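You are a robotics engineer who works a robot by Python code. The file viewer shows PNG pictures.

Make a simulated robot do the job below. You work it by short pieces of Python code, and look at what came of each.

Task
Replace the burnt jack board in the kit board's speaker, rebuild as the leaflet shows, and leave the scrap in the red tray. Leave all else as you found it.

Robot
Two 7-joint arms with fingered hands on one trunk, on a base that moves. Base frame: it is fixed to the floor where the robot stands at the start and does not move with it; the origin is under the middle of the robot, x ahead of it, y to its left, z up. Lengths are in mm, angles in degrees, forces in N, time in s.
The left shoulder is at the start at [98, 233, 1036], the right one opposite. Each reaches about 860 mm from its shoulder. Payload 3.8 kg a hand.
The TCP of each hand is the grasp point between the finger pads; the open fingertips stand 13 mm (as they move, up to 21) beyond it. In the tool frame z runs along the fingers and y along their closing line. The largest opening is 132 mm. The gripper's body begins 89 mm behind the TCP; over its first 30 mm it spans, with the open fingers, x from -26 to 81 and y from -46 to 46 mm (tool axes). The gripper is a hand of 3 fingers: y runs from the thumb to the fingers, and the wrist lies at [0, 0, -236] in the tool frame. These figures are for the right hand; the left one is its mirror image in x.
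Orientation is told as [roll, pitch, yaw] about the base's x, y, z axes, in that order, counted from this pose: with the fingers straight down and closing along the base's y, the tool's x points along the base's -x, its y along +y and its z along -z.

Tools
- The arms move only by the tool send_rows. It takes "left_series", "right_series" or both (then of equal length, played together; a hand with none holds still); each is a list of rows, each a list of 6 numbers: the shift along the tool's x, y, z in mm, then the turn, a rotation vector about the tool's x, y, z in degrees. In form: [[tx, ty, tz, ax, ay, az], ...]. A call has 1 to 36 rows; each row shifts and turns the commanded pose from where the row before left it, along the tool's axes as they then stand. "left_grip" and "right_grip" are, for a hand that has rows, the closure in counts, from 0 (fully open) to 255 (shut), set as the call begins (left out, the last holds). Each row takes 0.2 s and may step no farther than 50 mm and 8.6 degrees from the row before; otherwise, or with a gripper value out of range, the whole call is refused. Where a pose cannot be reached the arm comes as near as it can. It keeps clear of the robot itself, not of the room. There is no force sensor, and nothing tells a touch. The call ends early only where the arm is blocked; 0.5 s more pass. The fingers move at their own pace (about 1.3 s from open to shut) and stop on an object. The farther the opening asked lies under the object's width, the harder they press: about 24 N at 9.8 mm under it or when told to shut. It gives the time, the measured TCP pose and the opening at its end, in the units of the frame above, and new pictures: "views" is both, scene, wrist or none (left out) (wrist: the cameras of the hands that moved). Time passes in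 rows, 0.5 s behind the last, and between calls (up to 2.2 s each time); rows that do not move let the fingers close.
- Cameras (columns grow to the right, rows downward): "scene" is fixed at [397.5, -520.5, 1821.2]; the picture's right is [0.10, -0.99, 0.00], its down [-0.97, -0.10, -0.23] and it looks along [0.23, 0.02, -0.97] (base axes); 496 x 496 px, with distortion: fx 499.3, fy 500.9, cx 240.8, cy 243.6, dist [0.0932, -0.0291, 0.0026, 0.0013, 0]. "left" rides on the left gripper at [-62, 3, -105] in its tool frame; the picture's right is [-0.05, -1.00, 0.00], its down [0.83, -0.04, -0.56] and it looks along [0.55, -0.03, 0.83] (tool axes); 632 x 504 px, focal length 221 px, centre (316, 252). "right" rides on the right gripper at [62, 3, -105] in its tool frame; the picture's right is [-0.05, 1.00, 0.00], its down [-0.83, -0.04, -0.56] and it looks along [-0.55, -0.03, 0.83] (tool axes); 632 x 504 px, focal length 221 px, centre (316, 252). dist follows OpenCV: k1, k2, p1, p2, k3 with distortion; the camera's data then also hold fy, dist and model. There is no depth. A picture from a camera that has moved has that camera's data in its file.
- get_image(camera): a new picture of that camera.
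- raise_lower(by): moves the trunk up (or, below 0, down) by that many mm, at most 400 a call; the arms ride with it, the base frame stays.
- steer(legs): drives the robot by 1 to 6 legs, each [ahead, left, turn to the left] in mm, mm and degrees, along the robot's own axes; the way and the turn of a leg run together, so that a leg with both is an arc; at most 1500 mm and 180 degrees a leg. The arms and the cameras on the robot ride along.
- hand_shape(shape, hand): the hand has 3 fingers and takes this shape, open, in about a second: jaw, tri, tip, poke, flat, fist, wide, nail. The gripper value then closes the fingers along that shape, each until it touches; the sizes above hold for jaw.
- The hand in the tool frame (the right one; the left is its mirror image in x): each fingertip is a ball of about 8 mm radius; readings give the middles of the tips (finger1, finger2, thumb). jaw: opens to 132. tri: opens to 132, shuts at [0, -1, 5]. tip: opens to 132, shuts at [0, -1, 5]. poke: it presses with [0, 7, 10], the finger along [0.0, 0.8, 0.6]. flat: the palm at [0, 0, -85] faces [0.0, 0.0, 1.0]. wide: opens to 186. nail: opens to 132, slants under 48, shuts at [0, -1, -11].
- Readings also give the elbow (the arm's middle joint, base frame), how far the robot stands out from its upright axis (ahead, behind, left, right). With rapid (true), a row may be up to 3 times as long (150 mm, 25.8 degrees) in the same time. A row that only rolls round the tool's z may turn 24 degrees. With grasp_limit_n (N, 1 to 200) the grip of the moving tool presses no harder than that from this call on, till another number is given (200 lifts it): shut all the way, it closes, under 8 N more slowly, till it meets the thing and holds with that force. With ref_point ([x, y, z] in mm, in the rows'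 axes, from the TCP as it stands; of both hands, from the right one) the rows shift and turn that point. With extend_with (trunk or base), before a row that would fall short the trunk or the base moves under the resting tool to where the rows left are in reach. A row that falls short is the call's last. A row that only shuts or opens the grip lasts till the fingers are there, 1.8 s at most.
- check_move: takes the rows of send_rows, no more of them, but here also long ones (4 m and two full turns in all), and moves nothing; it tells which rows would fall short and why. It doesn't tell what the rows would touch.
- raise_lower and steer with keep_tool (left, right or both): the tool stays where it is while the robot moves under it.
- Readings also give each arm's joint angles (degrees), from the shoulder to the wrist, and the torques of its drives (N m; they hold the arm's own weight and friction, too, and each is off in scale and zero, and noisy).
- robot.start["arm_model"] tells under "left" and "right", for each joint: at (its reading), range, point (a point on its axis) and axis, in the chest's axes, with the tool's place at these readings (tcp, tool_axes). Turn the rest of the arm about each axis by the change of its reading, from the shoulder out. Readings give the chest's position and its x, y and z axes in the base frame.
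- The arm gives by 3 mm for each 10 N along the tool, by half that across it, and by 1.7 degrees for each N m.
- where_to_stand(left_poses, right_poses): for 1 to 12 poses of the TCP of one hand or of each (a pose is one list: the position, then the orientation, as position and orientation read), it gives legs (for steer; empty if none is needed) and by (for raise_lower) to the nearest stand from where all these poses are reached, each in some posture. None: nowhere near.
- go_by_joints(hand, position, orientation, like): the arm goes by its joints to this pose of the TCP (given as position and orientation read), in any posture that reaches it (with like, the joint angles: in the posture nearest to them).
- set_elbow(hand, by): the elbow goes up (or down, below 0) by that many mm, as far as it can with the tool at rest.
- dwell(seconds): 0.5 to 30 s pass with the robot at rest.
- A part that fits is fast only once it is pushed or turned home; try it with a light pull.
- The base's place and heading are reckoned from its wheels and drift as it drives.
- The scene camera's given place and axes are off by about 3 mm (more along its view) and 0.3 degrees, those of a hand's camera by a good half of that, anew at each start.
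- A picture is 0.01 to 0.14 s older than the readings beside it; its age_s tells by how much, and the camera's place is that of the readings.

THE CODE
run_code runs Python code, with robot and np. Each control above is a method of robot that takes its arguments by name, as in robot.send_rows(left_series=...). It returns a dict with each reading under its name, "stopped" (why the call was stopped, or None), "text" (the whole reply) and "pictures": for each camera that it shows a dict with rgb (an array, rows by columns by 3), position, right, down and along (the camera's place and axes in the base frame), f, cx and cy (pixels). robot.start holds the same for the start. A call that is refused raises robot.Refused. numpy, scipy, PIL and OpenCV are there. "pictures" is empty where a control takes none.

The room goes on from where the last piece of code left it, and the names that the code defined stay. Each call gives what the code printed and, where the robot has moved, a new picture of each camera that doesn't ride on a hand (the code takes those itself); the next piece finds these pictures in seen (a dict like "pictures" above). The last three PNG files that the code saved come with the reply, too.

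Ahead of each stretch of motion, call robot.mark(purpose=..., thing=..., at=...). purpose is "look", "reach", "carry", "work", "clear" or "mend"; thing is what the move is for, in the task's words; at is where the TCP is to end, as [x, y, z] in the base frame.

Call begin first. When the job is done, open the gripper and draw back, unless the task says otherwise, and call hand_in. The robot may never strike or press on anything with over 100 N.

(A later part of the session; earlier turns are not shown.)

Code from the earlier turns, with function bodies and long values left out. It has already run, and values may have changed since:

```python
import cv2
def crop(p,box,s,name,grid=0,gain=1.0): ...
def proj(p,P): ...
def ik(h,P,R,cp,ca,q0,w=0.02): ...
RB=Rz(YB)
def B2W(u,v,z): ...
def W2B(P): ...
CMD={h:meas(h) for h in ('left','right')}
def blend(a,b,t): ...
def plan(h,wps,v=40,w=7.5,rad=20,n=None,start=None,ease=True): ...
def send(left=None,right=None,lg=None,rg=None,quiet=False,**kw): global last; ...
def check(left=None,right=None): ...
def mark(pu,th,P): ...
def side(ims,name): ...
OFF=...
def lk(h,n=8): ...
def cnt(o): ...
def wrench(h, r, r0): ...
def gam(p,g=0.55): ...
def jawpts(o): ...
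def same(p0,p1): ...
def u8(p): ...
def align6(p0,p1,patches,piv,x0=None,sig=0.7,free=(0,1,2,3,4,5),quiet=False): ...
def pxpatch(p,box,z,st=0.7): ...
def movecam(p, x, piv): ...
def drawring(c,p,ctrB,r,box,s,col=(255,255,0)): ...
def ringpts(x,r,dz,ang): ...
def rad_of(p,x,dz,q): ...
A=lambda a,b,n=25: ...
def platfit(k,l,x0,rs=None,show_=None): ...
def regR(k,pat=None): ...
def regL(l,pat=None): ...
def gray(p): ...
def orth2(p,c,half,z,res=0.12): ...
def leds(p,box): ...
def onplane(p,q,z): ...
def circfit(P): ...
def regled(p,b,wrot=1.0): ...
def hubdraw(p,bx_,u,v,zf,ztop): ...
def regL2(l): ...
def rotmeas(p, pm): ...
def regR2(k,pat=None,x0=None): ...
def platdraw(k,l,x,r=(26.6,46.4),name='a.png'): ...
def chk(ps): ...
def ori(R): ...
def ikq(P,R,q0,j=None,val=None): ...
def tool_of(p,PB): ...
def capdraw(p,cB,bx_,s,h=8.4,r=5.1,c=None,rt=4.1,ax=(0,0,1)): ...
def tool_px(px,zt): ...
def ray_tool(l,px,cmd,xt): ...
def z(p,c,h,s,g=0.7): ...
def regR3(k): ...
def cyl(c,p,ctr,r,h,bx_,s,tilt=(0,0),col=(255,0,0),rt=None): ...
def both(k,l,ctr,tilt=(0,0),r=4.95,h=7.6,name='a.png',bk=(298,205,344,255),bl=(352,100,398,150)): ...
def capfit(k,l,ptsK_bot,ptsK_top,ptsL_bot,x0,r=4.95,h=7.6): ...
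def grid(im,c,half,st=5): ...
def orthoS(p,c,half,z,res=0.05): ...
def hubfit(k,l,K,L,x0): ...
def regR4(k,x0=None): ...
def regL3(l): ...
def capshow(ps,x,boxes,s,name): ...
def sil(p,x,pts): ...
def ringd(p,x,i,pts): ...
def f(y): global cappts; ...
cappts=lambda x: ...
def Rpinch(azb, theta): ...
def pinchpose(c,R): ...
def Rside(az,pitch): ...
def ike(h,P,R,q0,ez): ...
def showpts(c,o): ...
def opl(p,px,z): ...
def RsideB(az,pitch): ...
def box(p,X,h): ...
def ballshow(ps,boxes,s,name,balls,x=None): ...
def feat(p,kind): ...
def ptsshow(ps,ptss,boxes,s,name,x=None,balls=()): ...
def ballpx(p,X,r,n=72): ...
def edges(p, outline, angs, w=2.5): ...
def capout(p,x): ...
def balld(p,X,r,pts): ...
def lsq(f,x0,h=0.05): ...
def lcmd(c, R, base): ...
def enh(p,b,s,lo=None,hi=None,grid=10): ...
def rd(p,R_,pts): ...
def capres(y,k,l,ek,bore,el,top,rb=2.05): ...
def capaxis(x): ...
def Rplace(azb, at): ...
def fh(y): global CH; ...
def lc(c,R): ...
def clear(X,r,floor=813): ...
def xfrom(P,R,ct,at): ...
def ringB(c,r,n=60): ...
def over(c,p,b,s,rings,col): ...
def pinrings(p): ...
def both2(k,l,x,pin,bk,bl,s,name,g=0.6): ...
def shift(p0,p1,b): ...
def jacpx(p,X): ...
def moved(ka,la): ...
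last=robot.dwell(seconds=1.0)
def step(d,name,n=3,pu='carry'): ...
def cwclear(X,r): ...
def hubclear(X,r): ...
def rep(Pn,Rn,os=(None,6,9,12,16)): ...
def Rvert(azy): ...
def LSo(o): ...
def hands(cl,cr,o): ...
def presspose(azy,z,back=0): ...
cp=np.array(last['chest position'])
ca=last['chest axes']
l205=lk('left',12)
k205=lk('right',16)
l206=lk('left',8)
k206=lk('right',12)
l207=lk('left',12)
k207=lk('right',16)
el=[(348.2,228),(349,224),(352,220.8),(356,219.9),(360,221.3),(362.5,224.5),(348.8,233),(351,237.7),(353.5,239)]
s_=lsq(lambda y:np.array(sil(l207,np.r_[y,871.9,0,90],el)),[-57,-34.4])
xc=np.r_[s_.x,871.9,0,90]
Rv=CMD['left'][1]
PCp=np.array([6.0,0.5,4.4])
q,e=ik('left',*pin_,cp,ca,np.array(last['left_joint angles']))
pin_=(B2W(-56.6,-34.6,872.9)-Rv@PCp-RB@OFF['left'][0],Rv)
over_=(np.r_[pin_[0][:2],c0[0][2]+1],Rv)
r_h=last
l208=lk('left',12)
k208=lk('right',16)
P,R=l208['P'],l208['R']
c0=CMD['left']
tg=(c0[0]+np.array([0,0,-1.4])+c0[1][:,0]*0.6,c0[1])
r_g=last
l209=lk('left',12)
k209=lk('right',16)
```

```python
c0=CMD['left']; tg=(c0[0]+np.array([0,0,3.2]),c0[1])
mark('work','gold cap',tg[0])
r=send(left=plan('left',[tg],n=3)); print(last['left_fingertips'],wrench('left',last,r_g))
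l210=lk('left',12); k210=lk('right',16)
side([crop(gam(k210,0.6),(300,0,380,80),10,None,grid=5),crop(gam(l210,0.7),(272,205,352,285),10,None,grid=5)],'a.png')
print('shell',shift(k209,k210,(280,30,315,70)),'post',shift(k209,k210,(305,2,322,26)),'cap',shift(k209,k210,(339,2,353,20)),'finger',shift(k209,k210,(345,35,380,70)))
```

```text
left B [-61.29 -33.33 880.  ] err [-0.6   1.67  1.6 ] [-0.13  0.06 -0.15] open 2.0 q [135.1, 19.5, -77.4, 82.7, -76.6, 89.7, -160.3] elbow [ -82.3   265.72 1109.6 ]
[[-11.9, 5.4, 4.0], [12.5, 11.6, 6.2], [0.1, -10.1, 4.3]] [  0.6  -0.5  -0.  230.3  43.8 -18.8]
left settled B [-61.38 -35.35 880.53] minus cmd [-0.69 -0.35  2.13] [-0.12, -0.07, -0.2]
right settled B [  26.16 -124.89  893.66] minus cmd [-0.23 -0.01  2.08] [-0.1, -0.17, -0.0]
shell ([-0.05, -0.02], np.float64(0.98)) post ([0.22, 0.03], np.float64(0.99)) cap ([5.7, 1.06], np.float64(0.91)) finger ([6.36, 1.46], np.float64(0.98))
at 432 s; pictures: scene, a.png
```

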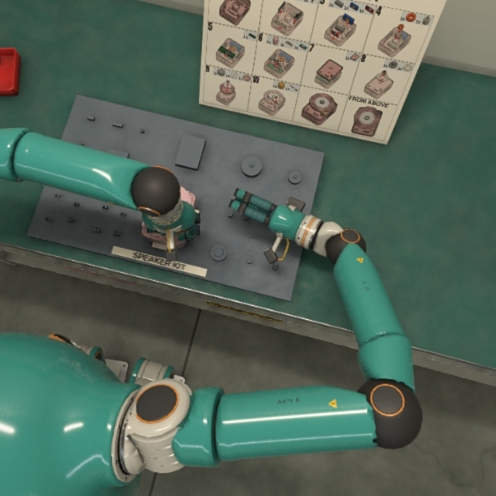

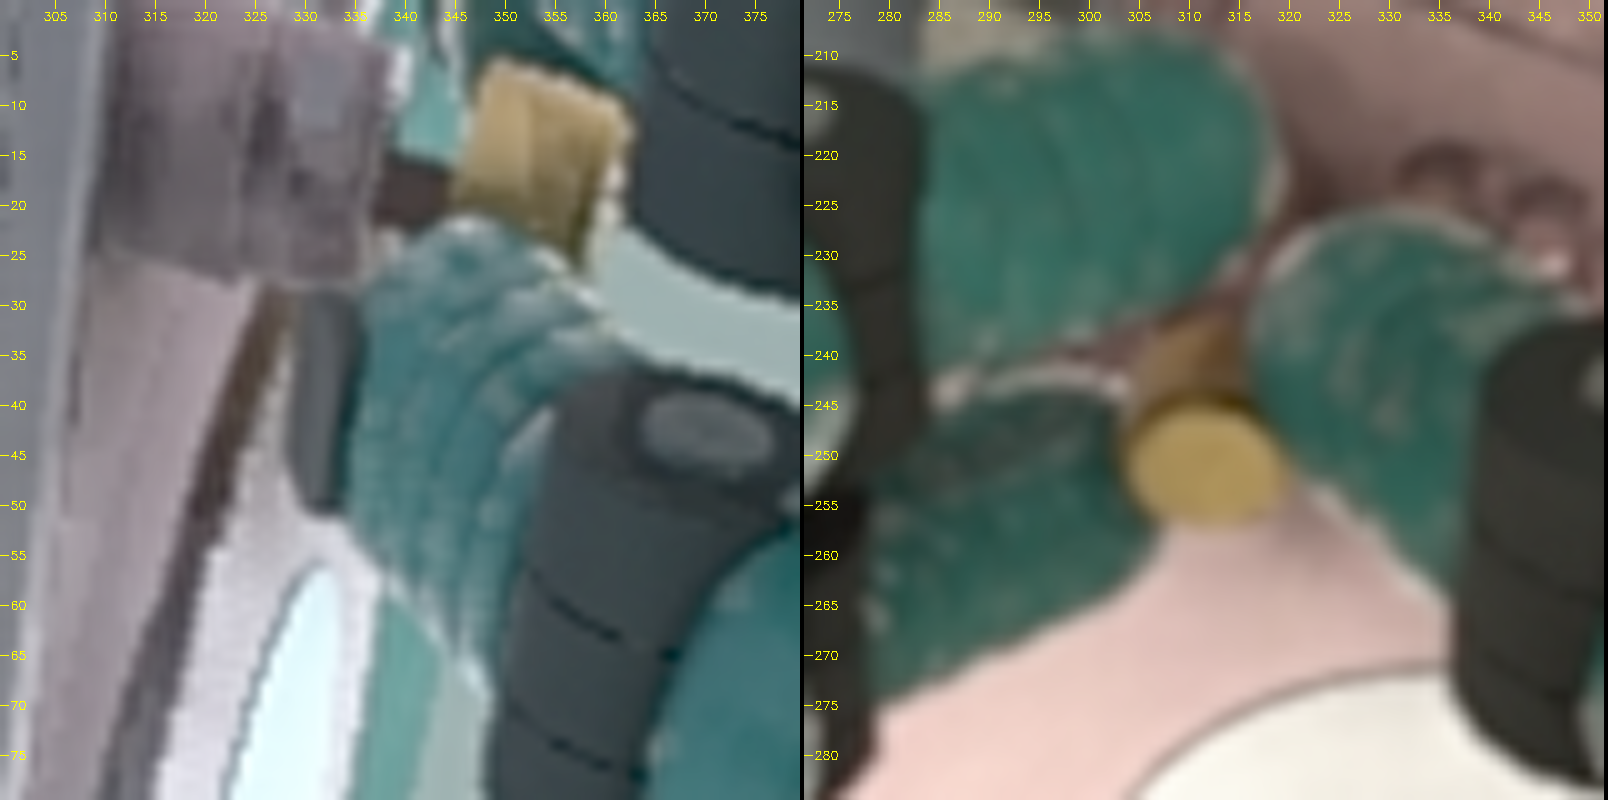

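```python
def lidpatches(p):
    return [pxpatch(p,(368,203,404,226),853.5),pxpatch(p,(345,178,385,196),853.3),pxpatch(p,(322,236,350,262),860.5),pxpatch(p,(336,258,362,282),860.8)]
x=align6(l205,l206,lidpatches(l205),(-57,-34,870),free=(0,1,2)); print('extra scene shift vs cmd',x,'cmd move',RB.T@(l206['cmd'][0]-l205['cmd'][0]),'true move',RB.T@(l206['cmd'][0]-l205['cmd'][0])-x[:3])
print('thumb px shift',shift(l205,l206,(352,226,385,262)), 'jac',jacpx(l205,B2W(-57,-34,888)))
print('K thumb',shift(k205,k206,(360,2,390,20)),'K finger',shift(k205,k206,(338,28,375,66)))
l206c=movecam(l206,x,(-57,-34,870))
s_=lsq(lambda y:np.array(sil(l205,np.r_[y,871.2,0,90],[(352.8,229),(353.8,224),(357,220.6),(360.5,219.6),(364.5,221),(367.5,224.8),(353,234)])),[-57,-34.4]); xc5=np.r_[s_.x,871.2,0,90]; print('cap before',xc5)
P,R=l205['P'],l205['R']; print('thumb ball at hover',W2B(P+R@np.array([-0.5,-30.3,4.2])),'under load',W2B(P+R@np.array([-0.5,-29.8,4.2]))+RB.T@(l206['cmd'][0]-l205['cmd'][0])-x[:3])
ptsshow([l205,l206c],[[],[]],[(338,205,388,255),(338,205,388,255)],16,'a.png',xc5)
side([enh(k205,(325,0,375,40),16,grid=5),enh(k206,(325,0,375,40),16,grid=5)],'b.png')
```

```text
pose [0.47, 0.26, -5.16, 0.0, 0.0, 0.0] ncc [0.9, 0.94, 0.99, 0.99]
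extra scene shift vs cmd [ 0.47  0.26 -5.16  0.    0.    0.  ] cmd move [ -0.77   2.38 -13.8 ] true move [-1.24  2.12 -8.64]
thumb px shift ([-0.2, -0.16], np.float64(0.97)) jac [[-0.82  1.52  0.32]
 [ 1.37  0.53  0.89]]
K thumb ([-15.7, -6.54], np.float64(0.71)) K finger ([-21.77, -9.7], np.float64(0.76))
cap before [-56.11 -33.75 871.2    0.    90.  ]
thumb ball at hover [-58.29 -34.26 889.61] under load [-59.37 -32.62 880.96]
at 432 s; pictures: a.png, b.png
```

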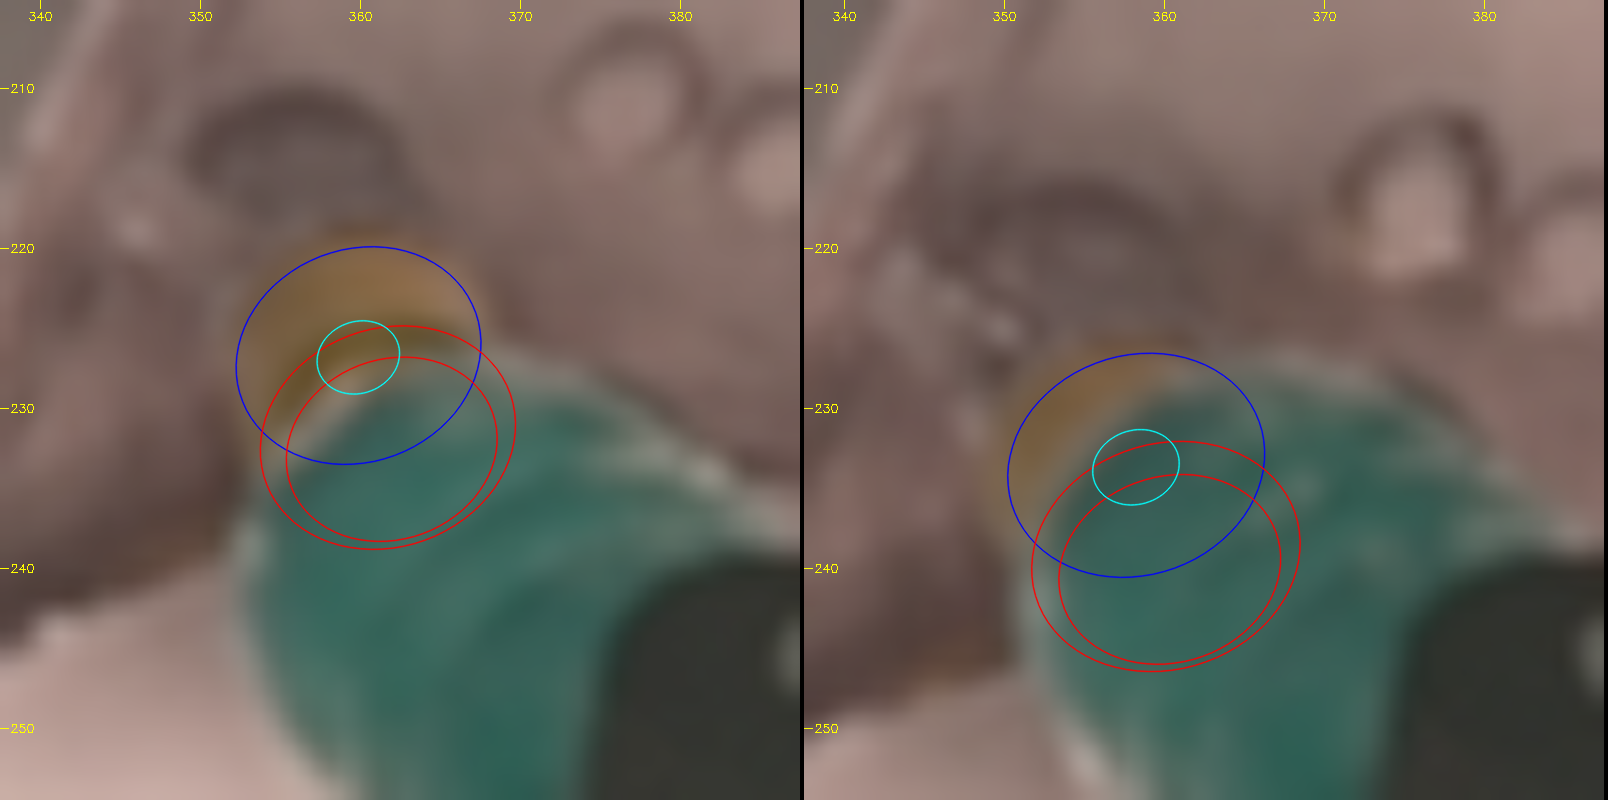

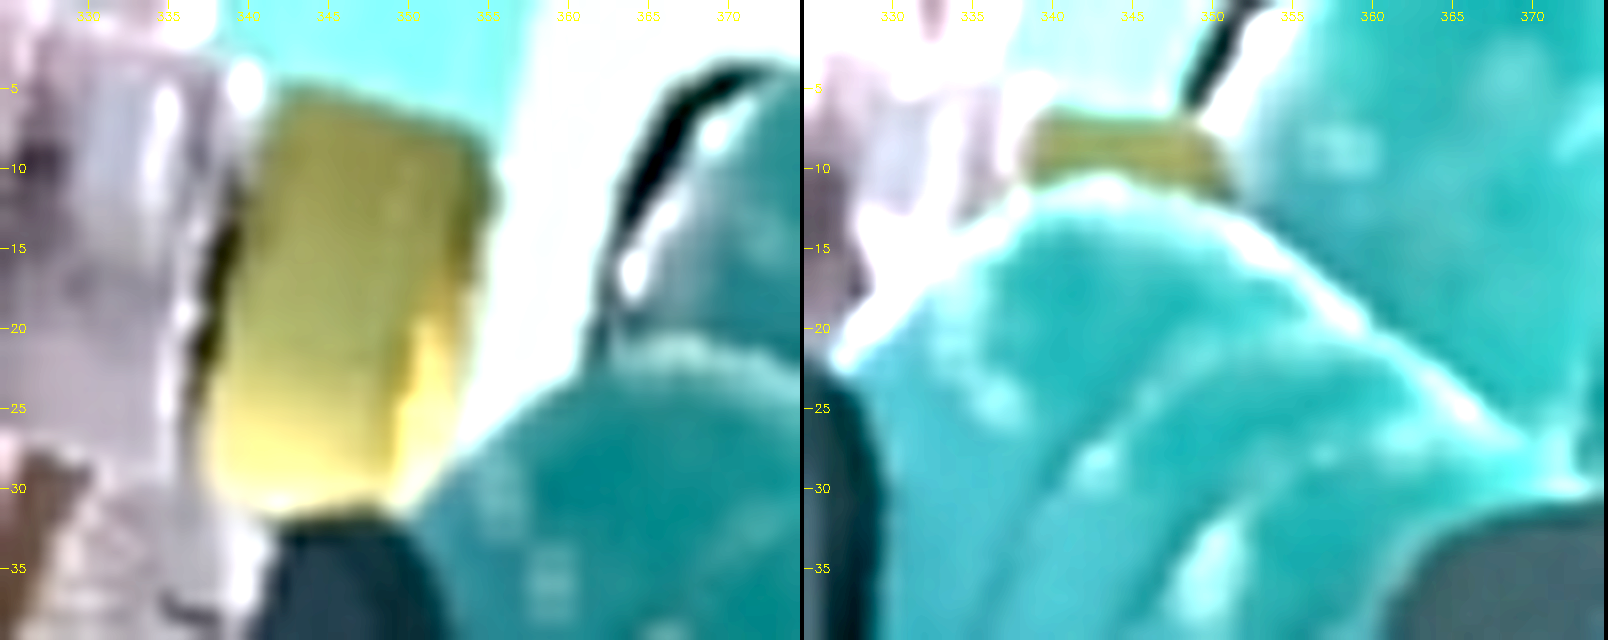

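```python
LPQ=[pxpatch(l208,(325,205,362,228),853.5),pxpatch(l208,(296,262,335,290),860.5),pxpatch(l208,(290,180,350,203),853.3),pxpatch(l208,(300,268,340,310),861)]
def drawp(p,pats,name):
    c=cv2.resize(u8(gam(p,0.7)),None,fx=3,fy=3,interpolation=cv2.INTER_CUBIC)
    for X in pats: cv2.polylines(c,[cv2.convexHull((proj(p,X)*3+1).astype(np.int32))],True,(255,0,0),1)
    return c[150*3:330*3,250*3:420*3]
side([drawp(p,LPQ,None) for p in (l207,l208,l210)],'a.png')
side([enh(k,(325,0,375,40),16,grid=5) for k in (k207,k210)],'b.png')
```

```text
at 432 s; pictures: a.png, b.png
```

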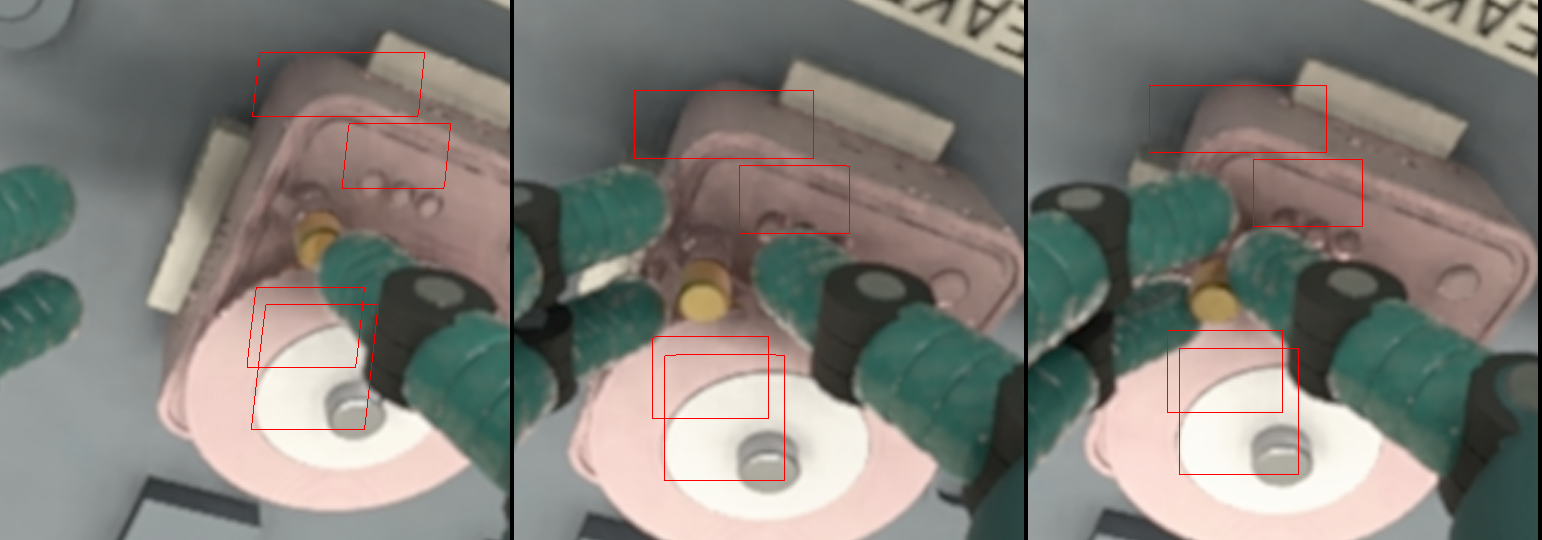

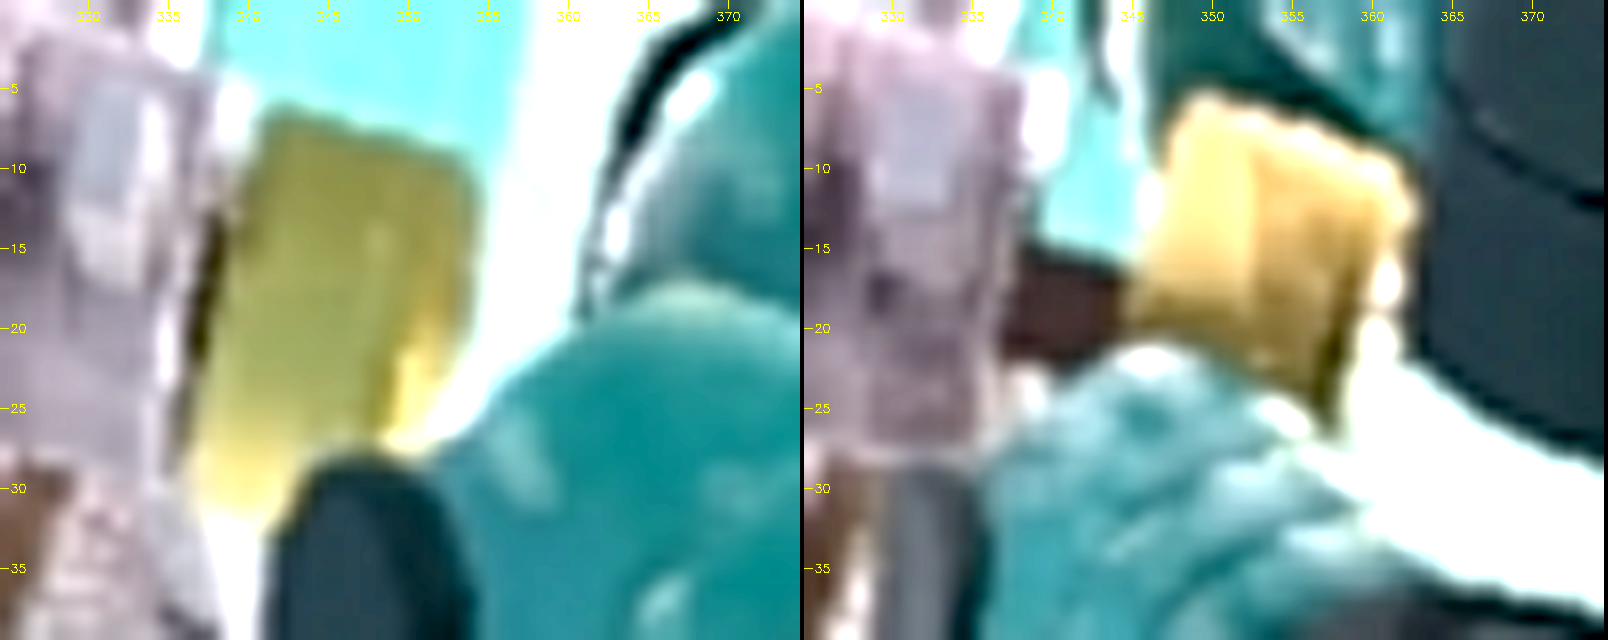

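```python
LPQ=[pxpatch(l208,(313,291,337,316),867),pxpatch(l208,(296,272,322,300),861),pxpatch(l208,(384,234,406,254),854),pxpatch(l208,(335,196,400,222),853.3),pxpatch(l208,(310,308,365,330),861)]
def lmove(l,dz=None):
    # true hand shift since l208, from the speaker's look in the left camera
    q=same(l208,l); x0=np.r_[-(RB.T@(l['cmd'][0]-l208['cmd'][0])),0,0,0]
    if dz is not None: x0[2]=-dz
    return -align6(l208,q,LPQ,(-57,-34,870),x0=x0,free=(0,1,2) if dz is None else (0,1))[:3]
d210=lmove(l210); d209=lmove(l209); print(d209,d210)
Jc=jacpx(l208,B2W(-56.6,-34.6,875))
sh=shift(l208,l210,(305,243,320,258)); print('cap top px shift',sh,Jc)
Jf=jacpx(k208,B2W(-47,-50,888)); print(Jf,'knuckle 209->210',shift(k209,k210,(345,35,380,70)))
side([crop(gam(p,0.7),(295,228,331,264),14,None,grid=5) for p in (l208,l209,l210)],'a.png')
```

```text
pose [0.43, 0.16, -2.67, 0.0, 0.0, 0.0] ncc [1.0, 0.99, 0.64, 0.95, 1.0]
pose [0.1, -0.07, 0.97, 0.0, 0.0, 0.0] ncc [1.0, 0.99, 0.69, 0.96, 1.0]
[-0.1   0.07 -0.97] [-0.43 -0.16  2.67]
cap top px shift ([-0.37, 0.82], np.float64(0.86)) [[-0.61  1.62 -0.02]
 [ 1.35  0.52  0.95]]
[[-0.64  0.1   1.75]
 [ 2.38 -0.16  0.49]] knuckle 209->210 ([6.36, 1.46], np.float64(0.98))
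at 432 s; pictures: a.png
```

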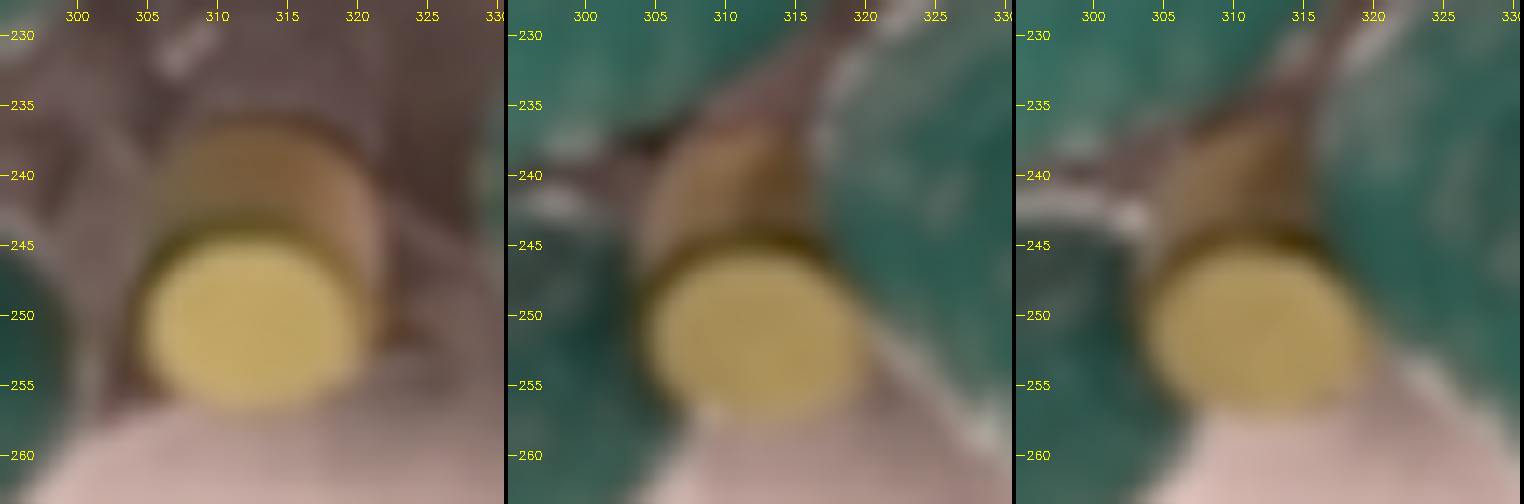

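```python
c0=CMD['left']
rows=[(c0[0]+RB@np.array(d),c0[1]) for d in ((0.2,0.1,2),(0.6,0.4,5.5),(0.85,0.55,7.5),(0.85,0.55,6.5),(0.85,0.55,4),(0.85,0.55,2),(0.85,0.55,1.2))]
mark('mend','gold cap',rows[-1][0])
r=send(left=rows); print(last['left_fingertips'])
def capoff(name):
    l=lk('left',16); k=lk('right',20); globals()['l'+name]=l; globals()['k'+name]=k
    d=lmove(l)-d210; s_=np.array(shift(k210,k,(345,35,380,70))[0])-shift(k210,k,(285,5,322,60))[0]
    uz=np.linalg.solve(Jf[:,[0,2]],s_-Jf[:,1]*d[1])
    print('left cam',d,'right cam u,z',uz,'cap px in hand',shift(l210,l,(305,243,320,256)))
    print('cap bottom minus pin tip',np.array([(d[0]+uz[0])/2,d[1],uz[1]])+[-0.85,-0.6,-0.6])
    side([enh(k,(325,0,375,40),16,grid=5),crop(gam(l,0.7),(292,226,332,266),16,None,grid=5)],'b.png')
capoff('211')
```

```text
left B [-61.83 -33.81 882.7 ] err [-1.99  0.64  3.1 ] [-0.13  0.06 -0.15] open 1.9 q [135.1, 19.5, -77.3, 82.5, -76.6, 89.9, -160.5] elbow [ -81.61  265.11 1109.9 ]
[[-12.3, 5.0, 4.5], [12.7, 9.8, 6.4], [0.1, -10.1, 4.3]]
left settled B [-60.11 -34.27 879.88] minus cmd [-0.27  0.17  0.28] [-0.11, -0.02, -0.24]
right settled B [  26.16 -124.89  893.66] minus cmd [-0.23 -0.01  2.08] [-0.1, -0.17, -0.0]
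pose [-0.43, -0.12, -3.92, 0.0, 0.0, 0.0] ncc [0.99, 0.98, 0.73, 0.93, 1.0]
left cam [0.86 0.29 1.26] right cam u,z [1.28 0.92] cap px in hand ([0.55, 0.13], np.float64(0.99))
cap bottom minus pin tip [ 0.22 -0.31  0.32]
at 434 s; pictures: scene, b.png
```

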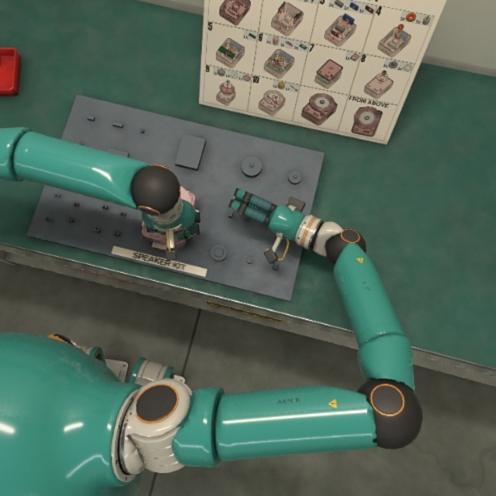

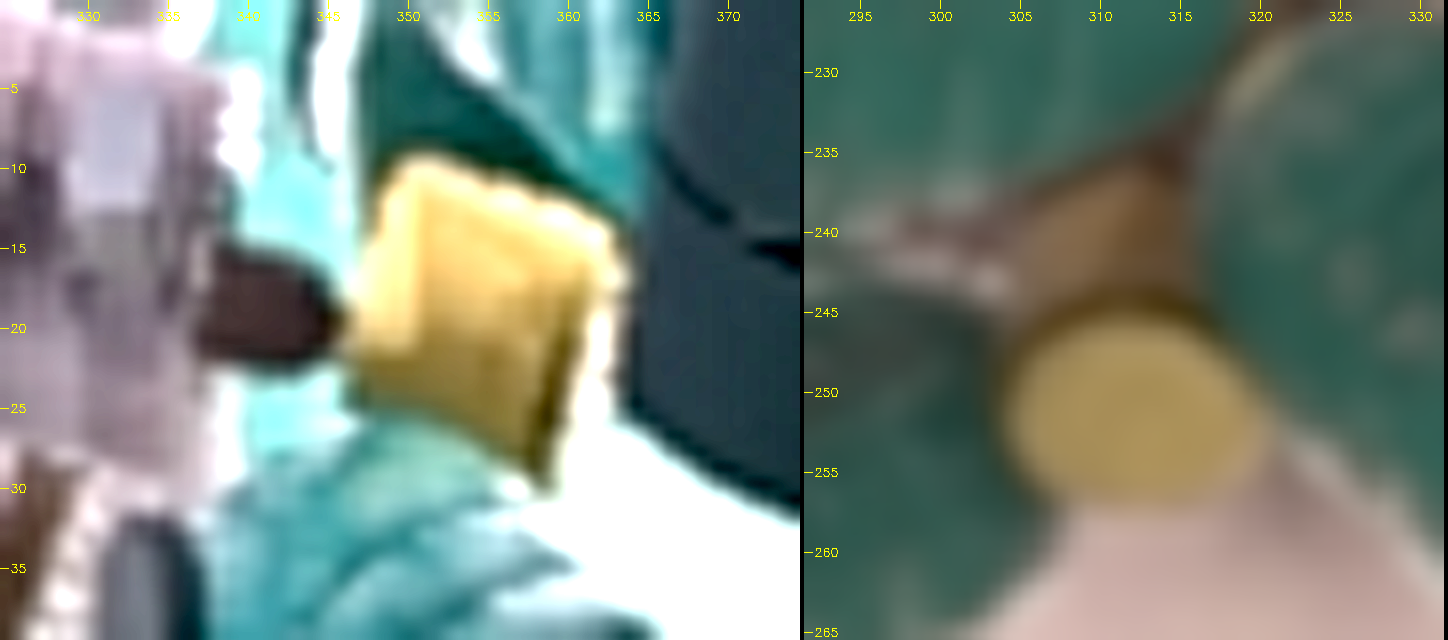

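```python
c0=CMD['left']
rows=[(c0[0]+RB@np.array(d),c0[1]) for d in ((-0.3,0,-0.6),(-0.4,0,-1.7),(-0.4,0,-2.9),(-0.4,0,-3.8))]
mark('carry','gold cap',rows[-1][0])
r=send(left=rows); print(last['left_fingertips'])
capoff('212')
```

```text
left B [-60.93 -33.07 876.7 ] err [-0.69  1.37  0.9 ] [-0.13  0.06 -0.15] open 1.9 q [134.8, 19.5, -77.5, 82.7, -76.9, 89.6, -160.3] elbow [ -79.02  263.96 1107.  ]
[[-12.3, 5.0, 4.5], [11.8, 10.5, 4.9], [0.1, -10.1, 4.3]]
left settled B [-60.6  -34.04 876.82] minus cmd [-0.36  0.4   1.02] [-0.11, -0.06, -0.15]
right settled B [  26.16 -124.89  893.66] minus cmd [-0.23 -0.01  2.08] [-0.1, -0.17, -0.0]
pose [-0.79, -0.41, 0.8, 0.0, 0.0, 0.0] ncc [1.0, 0.99, 0.72, 0.95, 1.0]
left cam [ 1.23  0.57 -3.47] right cam u,z [ 0.99 -3.36] cap px in hand ([0.51, 0.0], np.float64(0.99))
cap bottom minus pin tip [ 0.26 -0.03 -3.96]
at 435 s; pictures: scene, b.png
```

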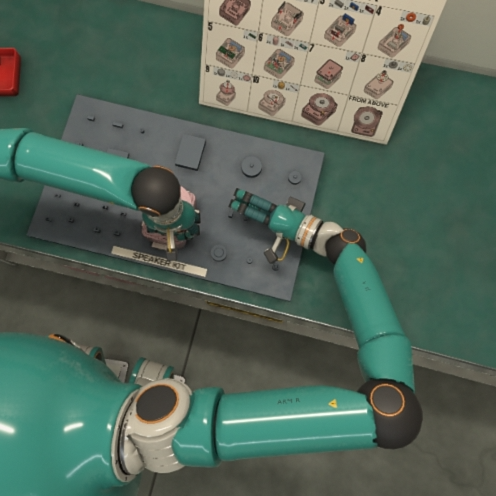

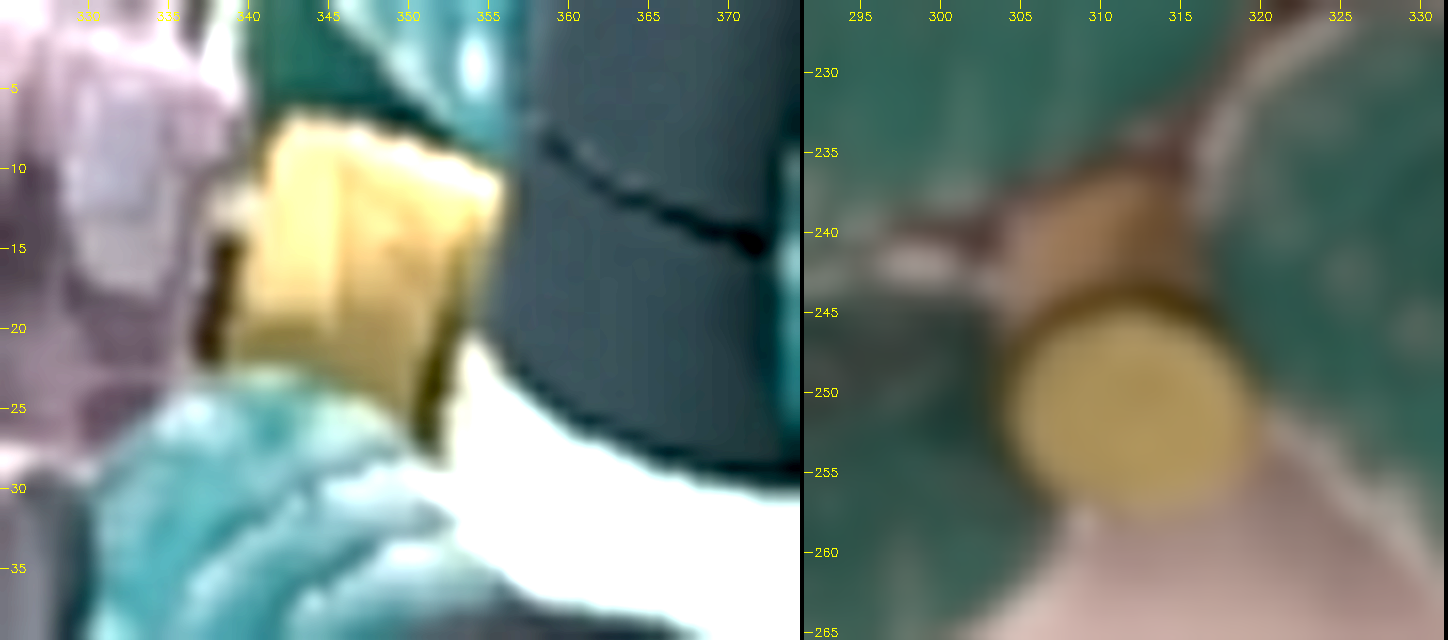

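```python
Rv0=Rvert(0); j=jawpts(56); print(j['T'],j['Tn'])
capxy=np.array([-56.4,-34.3])
hov=(B2W(capxy[0],capxy[1],875.2+13.8+4)-Rv0@np.array([-0.3,-40.5,0])-RB@OFF['left'][0],Rv0)
c0=CMD['left']; w1=(c0[0]+[0,0,19.5],blend(c0,hov,0.08)[1])
lp=[c0]*2+plan('left',[w1,(hov[0]+RB@np.array([-6,0,3.]),blend(c0,hov,0.9)[1]),hov],v=9,w=7.5,rad=6)
print(len(lp),[hands(a,CMD['right'],56)[0] for a in lp])
print([[round(float(np.hypot(*(W2B(P_+R_@j['Tn'])[:2]-capxy))),1),round(float(W2B(P_+R_@j['Tn'])[2]),1)] for P_,R_ in lp])
check(left=lp)
mark('reach','gold cap',hov[0])
r=send(left=lp,lg=cnt(56),grasp_limit_n=200); print(last['left_fingertips']); r_h=last
l213=lk('left',16); k213=lk('right',20)
P,R=l213['P'],l213['R']
ptsshow([k213,l213],[[],[]],[(320,0,400,70),box(l213,B2W(-57,-33,880),35)],11,'a.png',np.r_[capxy,871.2,0,90],[(P+R@j['T'],8.3),(P+R@j['Tn'],0.5)])
side([enh(k213,(325,0,395,55),14,grid=5)],'b.png')
```

```text
[  0.  -37.    3.8] [  0.   -41.62  13.74]
15 [34.8, 34.8, 34.9, 36.2, 37.1, 36.0, 32.5, 31.7, 33.5, 37.8, 43.7, 50.8, 50.2, 47.5, 46.6]
[[42.8, 862.1], [42.8, 862.1], [42.9, 866.6], [43.1, 874.9], [42.1, 880.9], [39.9, 881.6], [37.1, 881.6], [33.7, 881.6], [29.7, 881.6], [25.1, 881.6], [20.1, 881.6], [14.5, 881.5], [8.3, 881.0], [3.1, 879.4], [1.1, 878.6]]
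15 every row is in reach
left fingertips at the last pose, as now bent (base frame): [[671.0, -385.0, 889.0], [680.0, -362.0, 888.0], [658.0, -371.0, 889.0]]
left B [-15.47 -33.03 893.  ] err [-0.77  0.17  0.7 ] [-0.1   0.2  -0.25] open 55.8 q [139.5, 19.0, -82.8, 71.5, -71.0, 88.5, -99.2] elbow [ -87.26  258.04 1128.5 ]
[[-11.8, 35.6, 5.0], [11.6, 36.2, 5.8], [0.1, -36.5, 4.2]]
left settled B [-16.05 -33.26 892.62] minus cmd [-1.35 -0.06  0.32] [0.01, 0.27, -0.34]
right settled B [  26.16 -124.89  893.67] minus cmd [-0.23 -0.01  2.08] [-0.09, -0.17, -0.0]
at 439 s; pictures: scene, a.png, b.png
```

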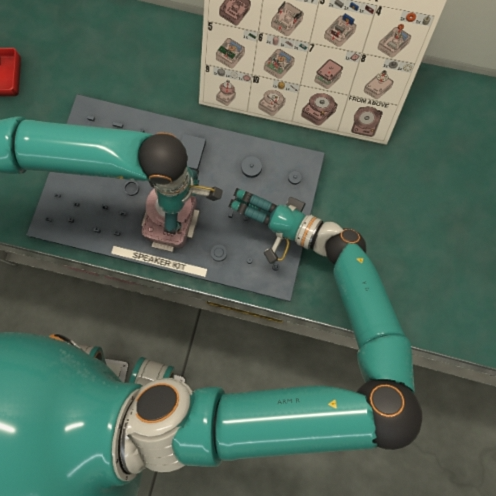

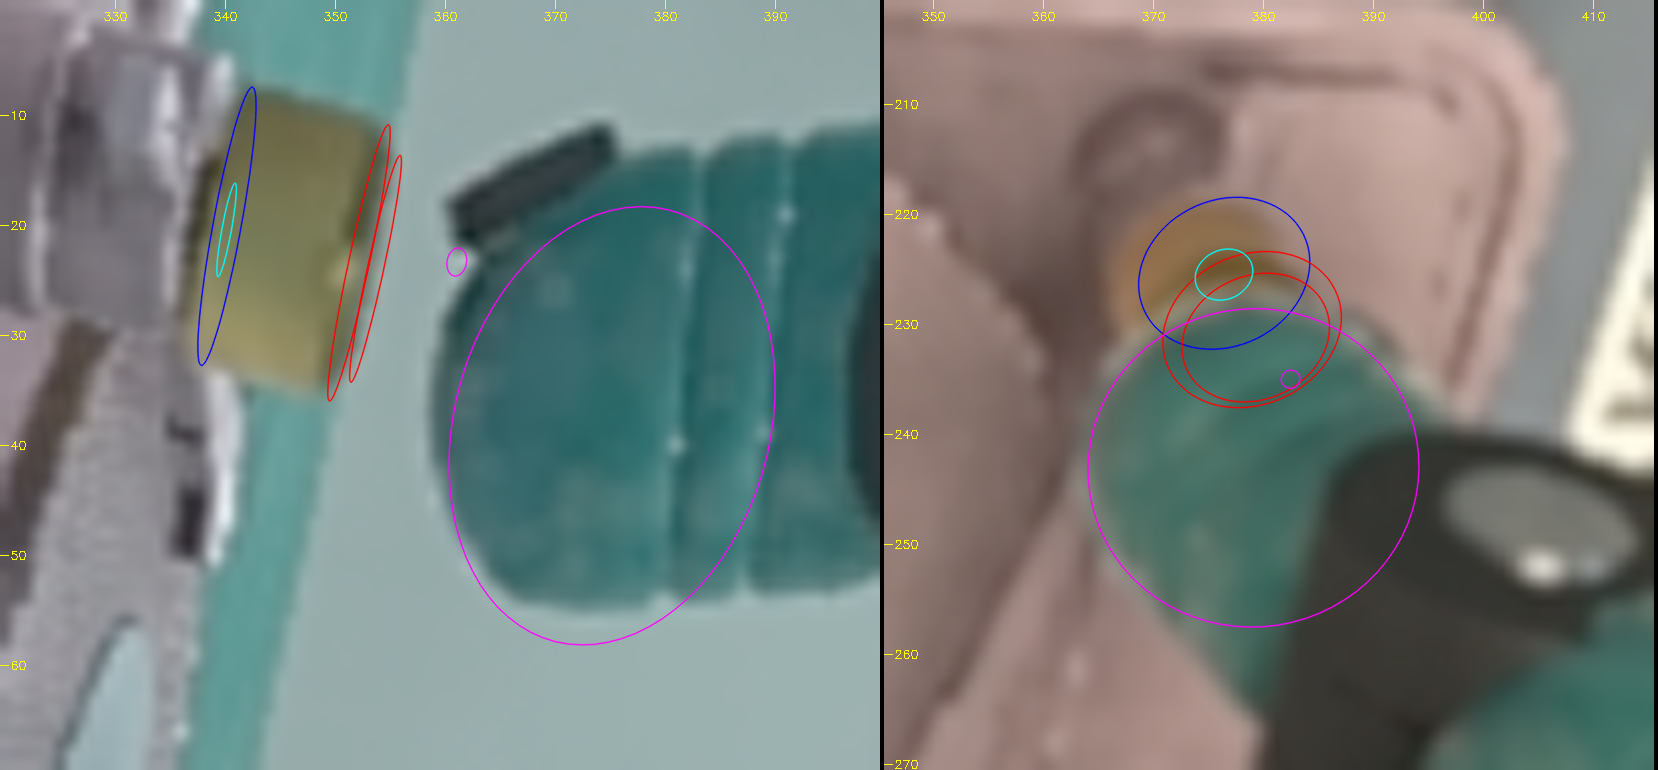

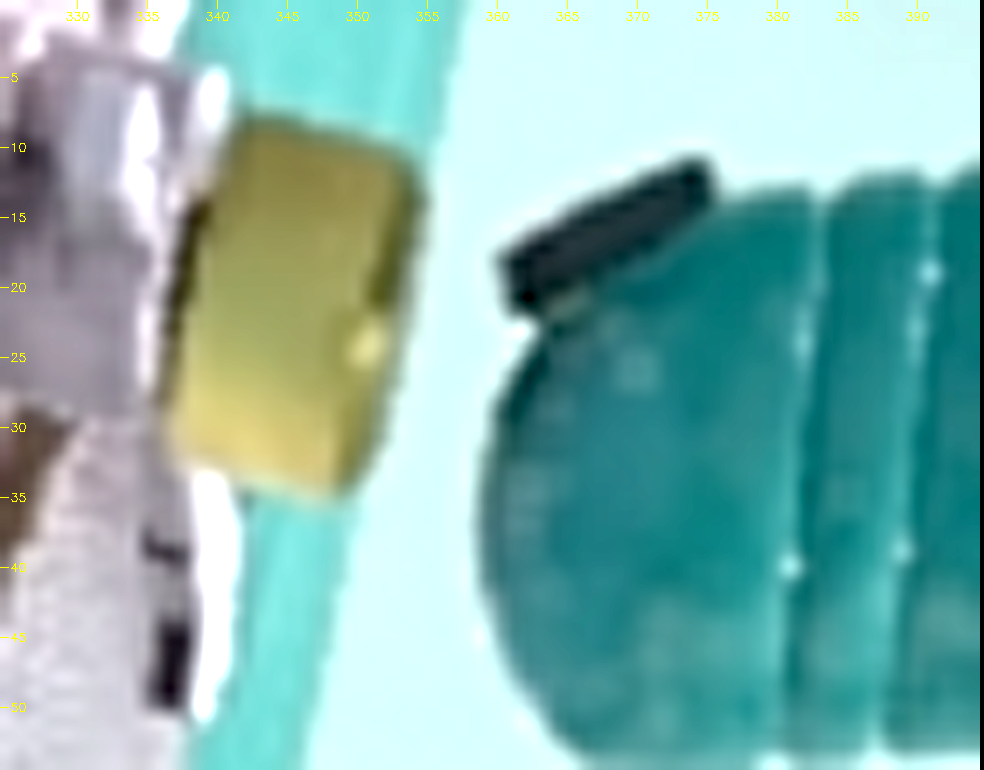

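```python
c0=CMD['left']; cP=c0
rows=[(c0[0]+RB@np.array(d),c0[1]) for d in ((1.2,0,-0.6),(2.2,0,-1.8),(2.3,0,-3.8),(2.3,0,-6.3),(2.3,0,-8.8),(2.3,0,-10.5),(2.3,0,-11.2))]
mark('work','gold cap',rows[-1][0])
r=send(left=rows); print(last['left_fingertips'],'wrench',wrench('left',last,r_h))
l214=lk('left',10); k214=lk('right',20)
side([crop(gam(k213,0.7),(318,0,378,55),14,None,grid=5),crop(gam(k214,0.7),(318,0,378,55),14,None,grid=5)],'b.png')
side([crop(gam(p,0.7),(345,195,415,265),10,None,grid=10) for p in (l213,l214)],'a.png')
```

```text
left B [-13.03 -32.47 887.3 ] err [-0.63  0.73  6.2 ] [-0.2   0.9  -0.25] open 56.6 q [138.6, 18.9, -82.9, 70.9, -71.1, 88.3, -99.9] elbow [ -88.38  255.96 1121.2 ]
[[-11.8, 35.6, 5.0], [11.6, 36.2, 5.8], [0.3, -38.2, 4.6]] wrench [  2.3  -4.2  -9.4 977.1 218.4   5.4]
left settled B [-14.93 -32.62 887.89] minus cmd [-2.53  0.58  6.79] [-0.15, 0.92, -0.35]
right settled B [  25.75 -124.76  893.77] minus cmd [-0.65  0.12  2.19] [-0.11, -0.2, -0.01]
at 441 s; pictures: scene, b.png, a.png
```

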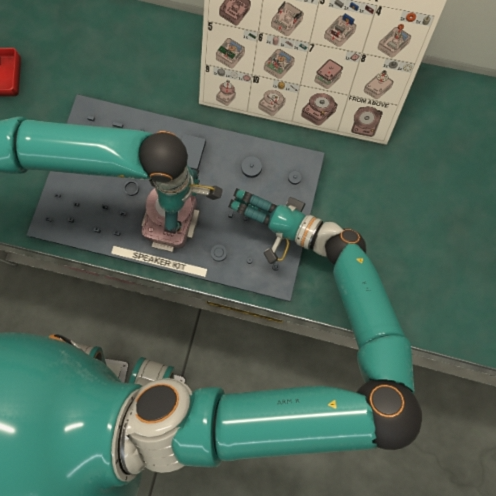

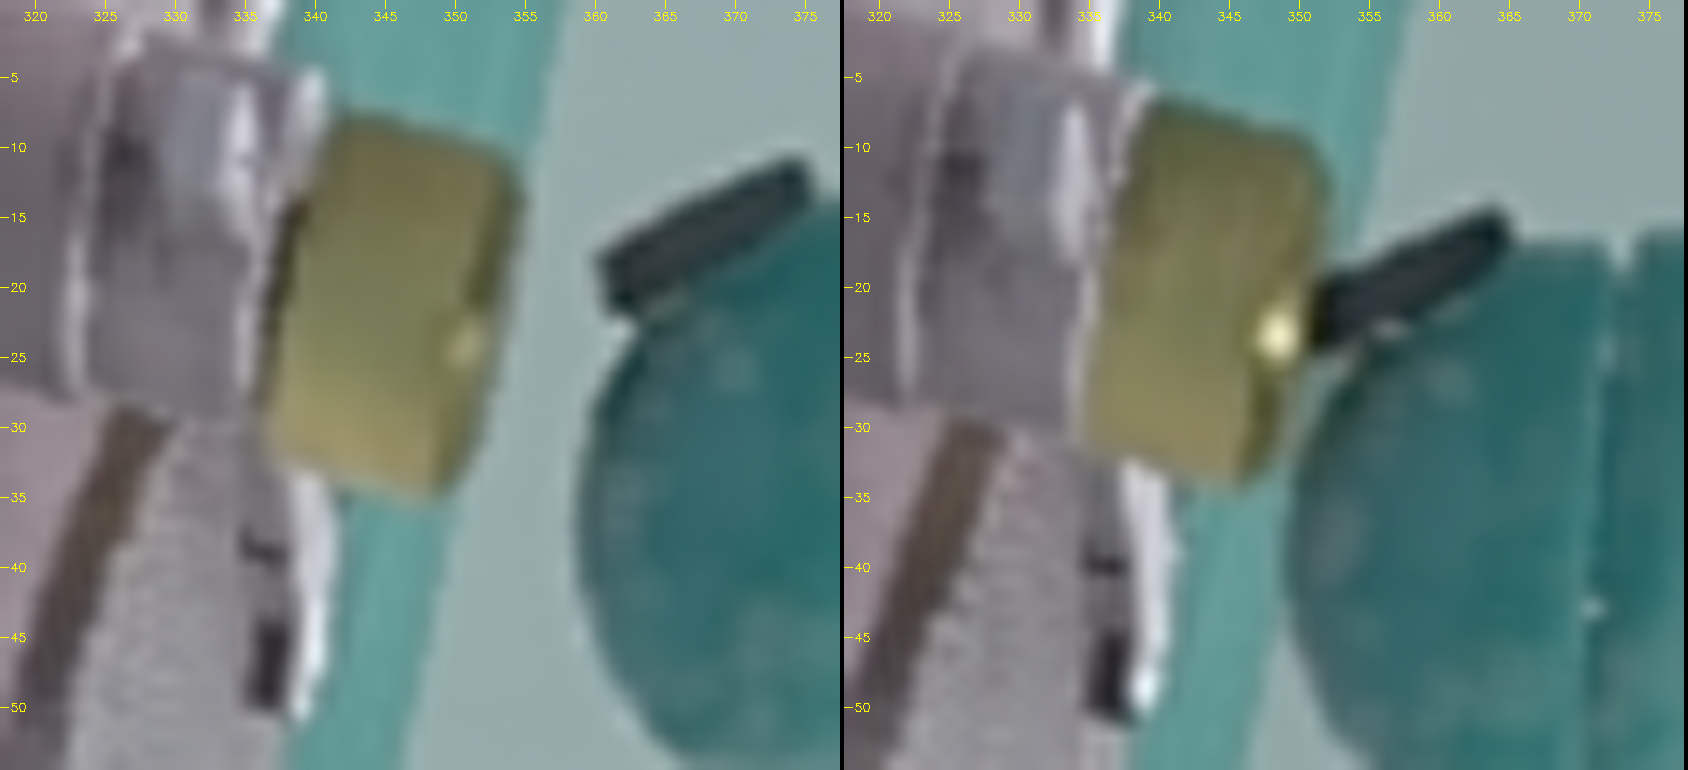

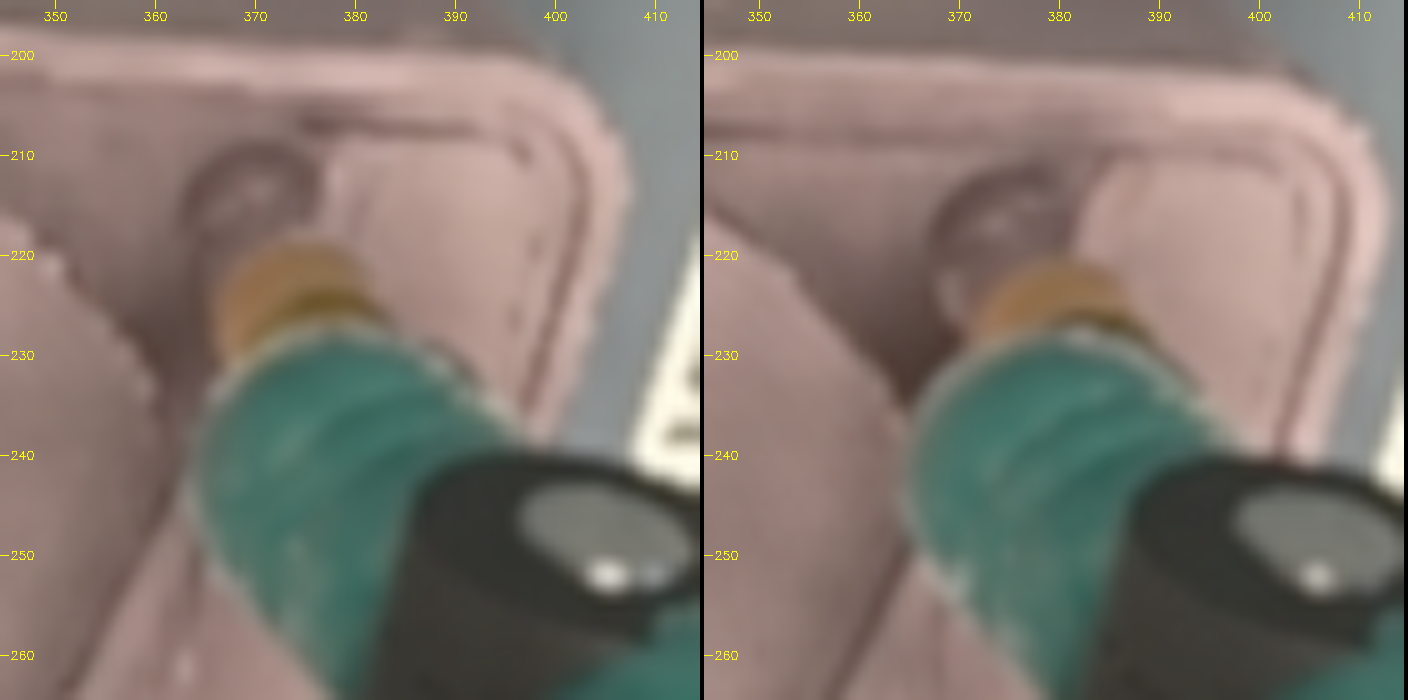

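```python
rows=[(cP[0]+RB@np.array(d),cP[1]) for d in ((2.5,0,-13),(2.8,0,-15),(2.8,0,-15.5),(2.8,0,-15.5),(2.6,0,-12),(2.3,0,-7),(2.3,0,-2),(2.3,0,1))]
mark('work','gold cap',rows[2][0])
r=send(left=rows); print(last['left_fingertips']); r_h=last
l215=lk('left',12); k215=lk('right',20)
side([crop(gam(k213,0.7),(318,0,378,55),14,None,grid=5),crop(gam(k215,0.7),(318,0,378,55),14,None,grid=5)],'b.png')
print('post',shift(k213,k215,(308,2,324,28)),'hub',shift(k213,k215,(322,0,334,30)),'cap top',shift(k213,k215,(345,4,357,38)))
```

```text
left B [-12.59 -32.72 893.7 ] err [-0.19  0.48  0.4 ] [ 0.    0.1  -0.35] open 55.6 q [139.3, 19.1, -82.6, 71.3, -71.3, 88.7, -99.5] elbow [ -86.55  258.04 1126.  ]
[[-11.8, 35.6, 5.0], [11.6, 36.2, 5.8], [-0.3, -37.1, 4.4]]
left settled B [-13.34 -32.21 895.02] minus cmd [-0.94  0.99  1.72] [0.01, 0.12, -0.4]
right settled B [  26.16 -124.89  893.9 ] minus cmd [-0.23 -0.01  2.31] [-0.1, -0.19, -0.0]
post ([-0.66, -0.26], np.float64(0.97)) hub ([-0.93, 0.29], np.float64(0.92)) cap top ([-1.31, -1.39], np.float64(0.66))
at 443 s; pictures: scene, b.png
```

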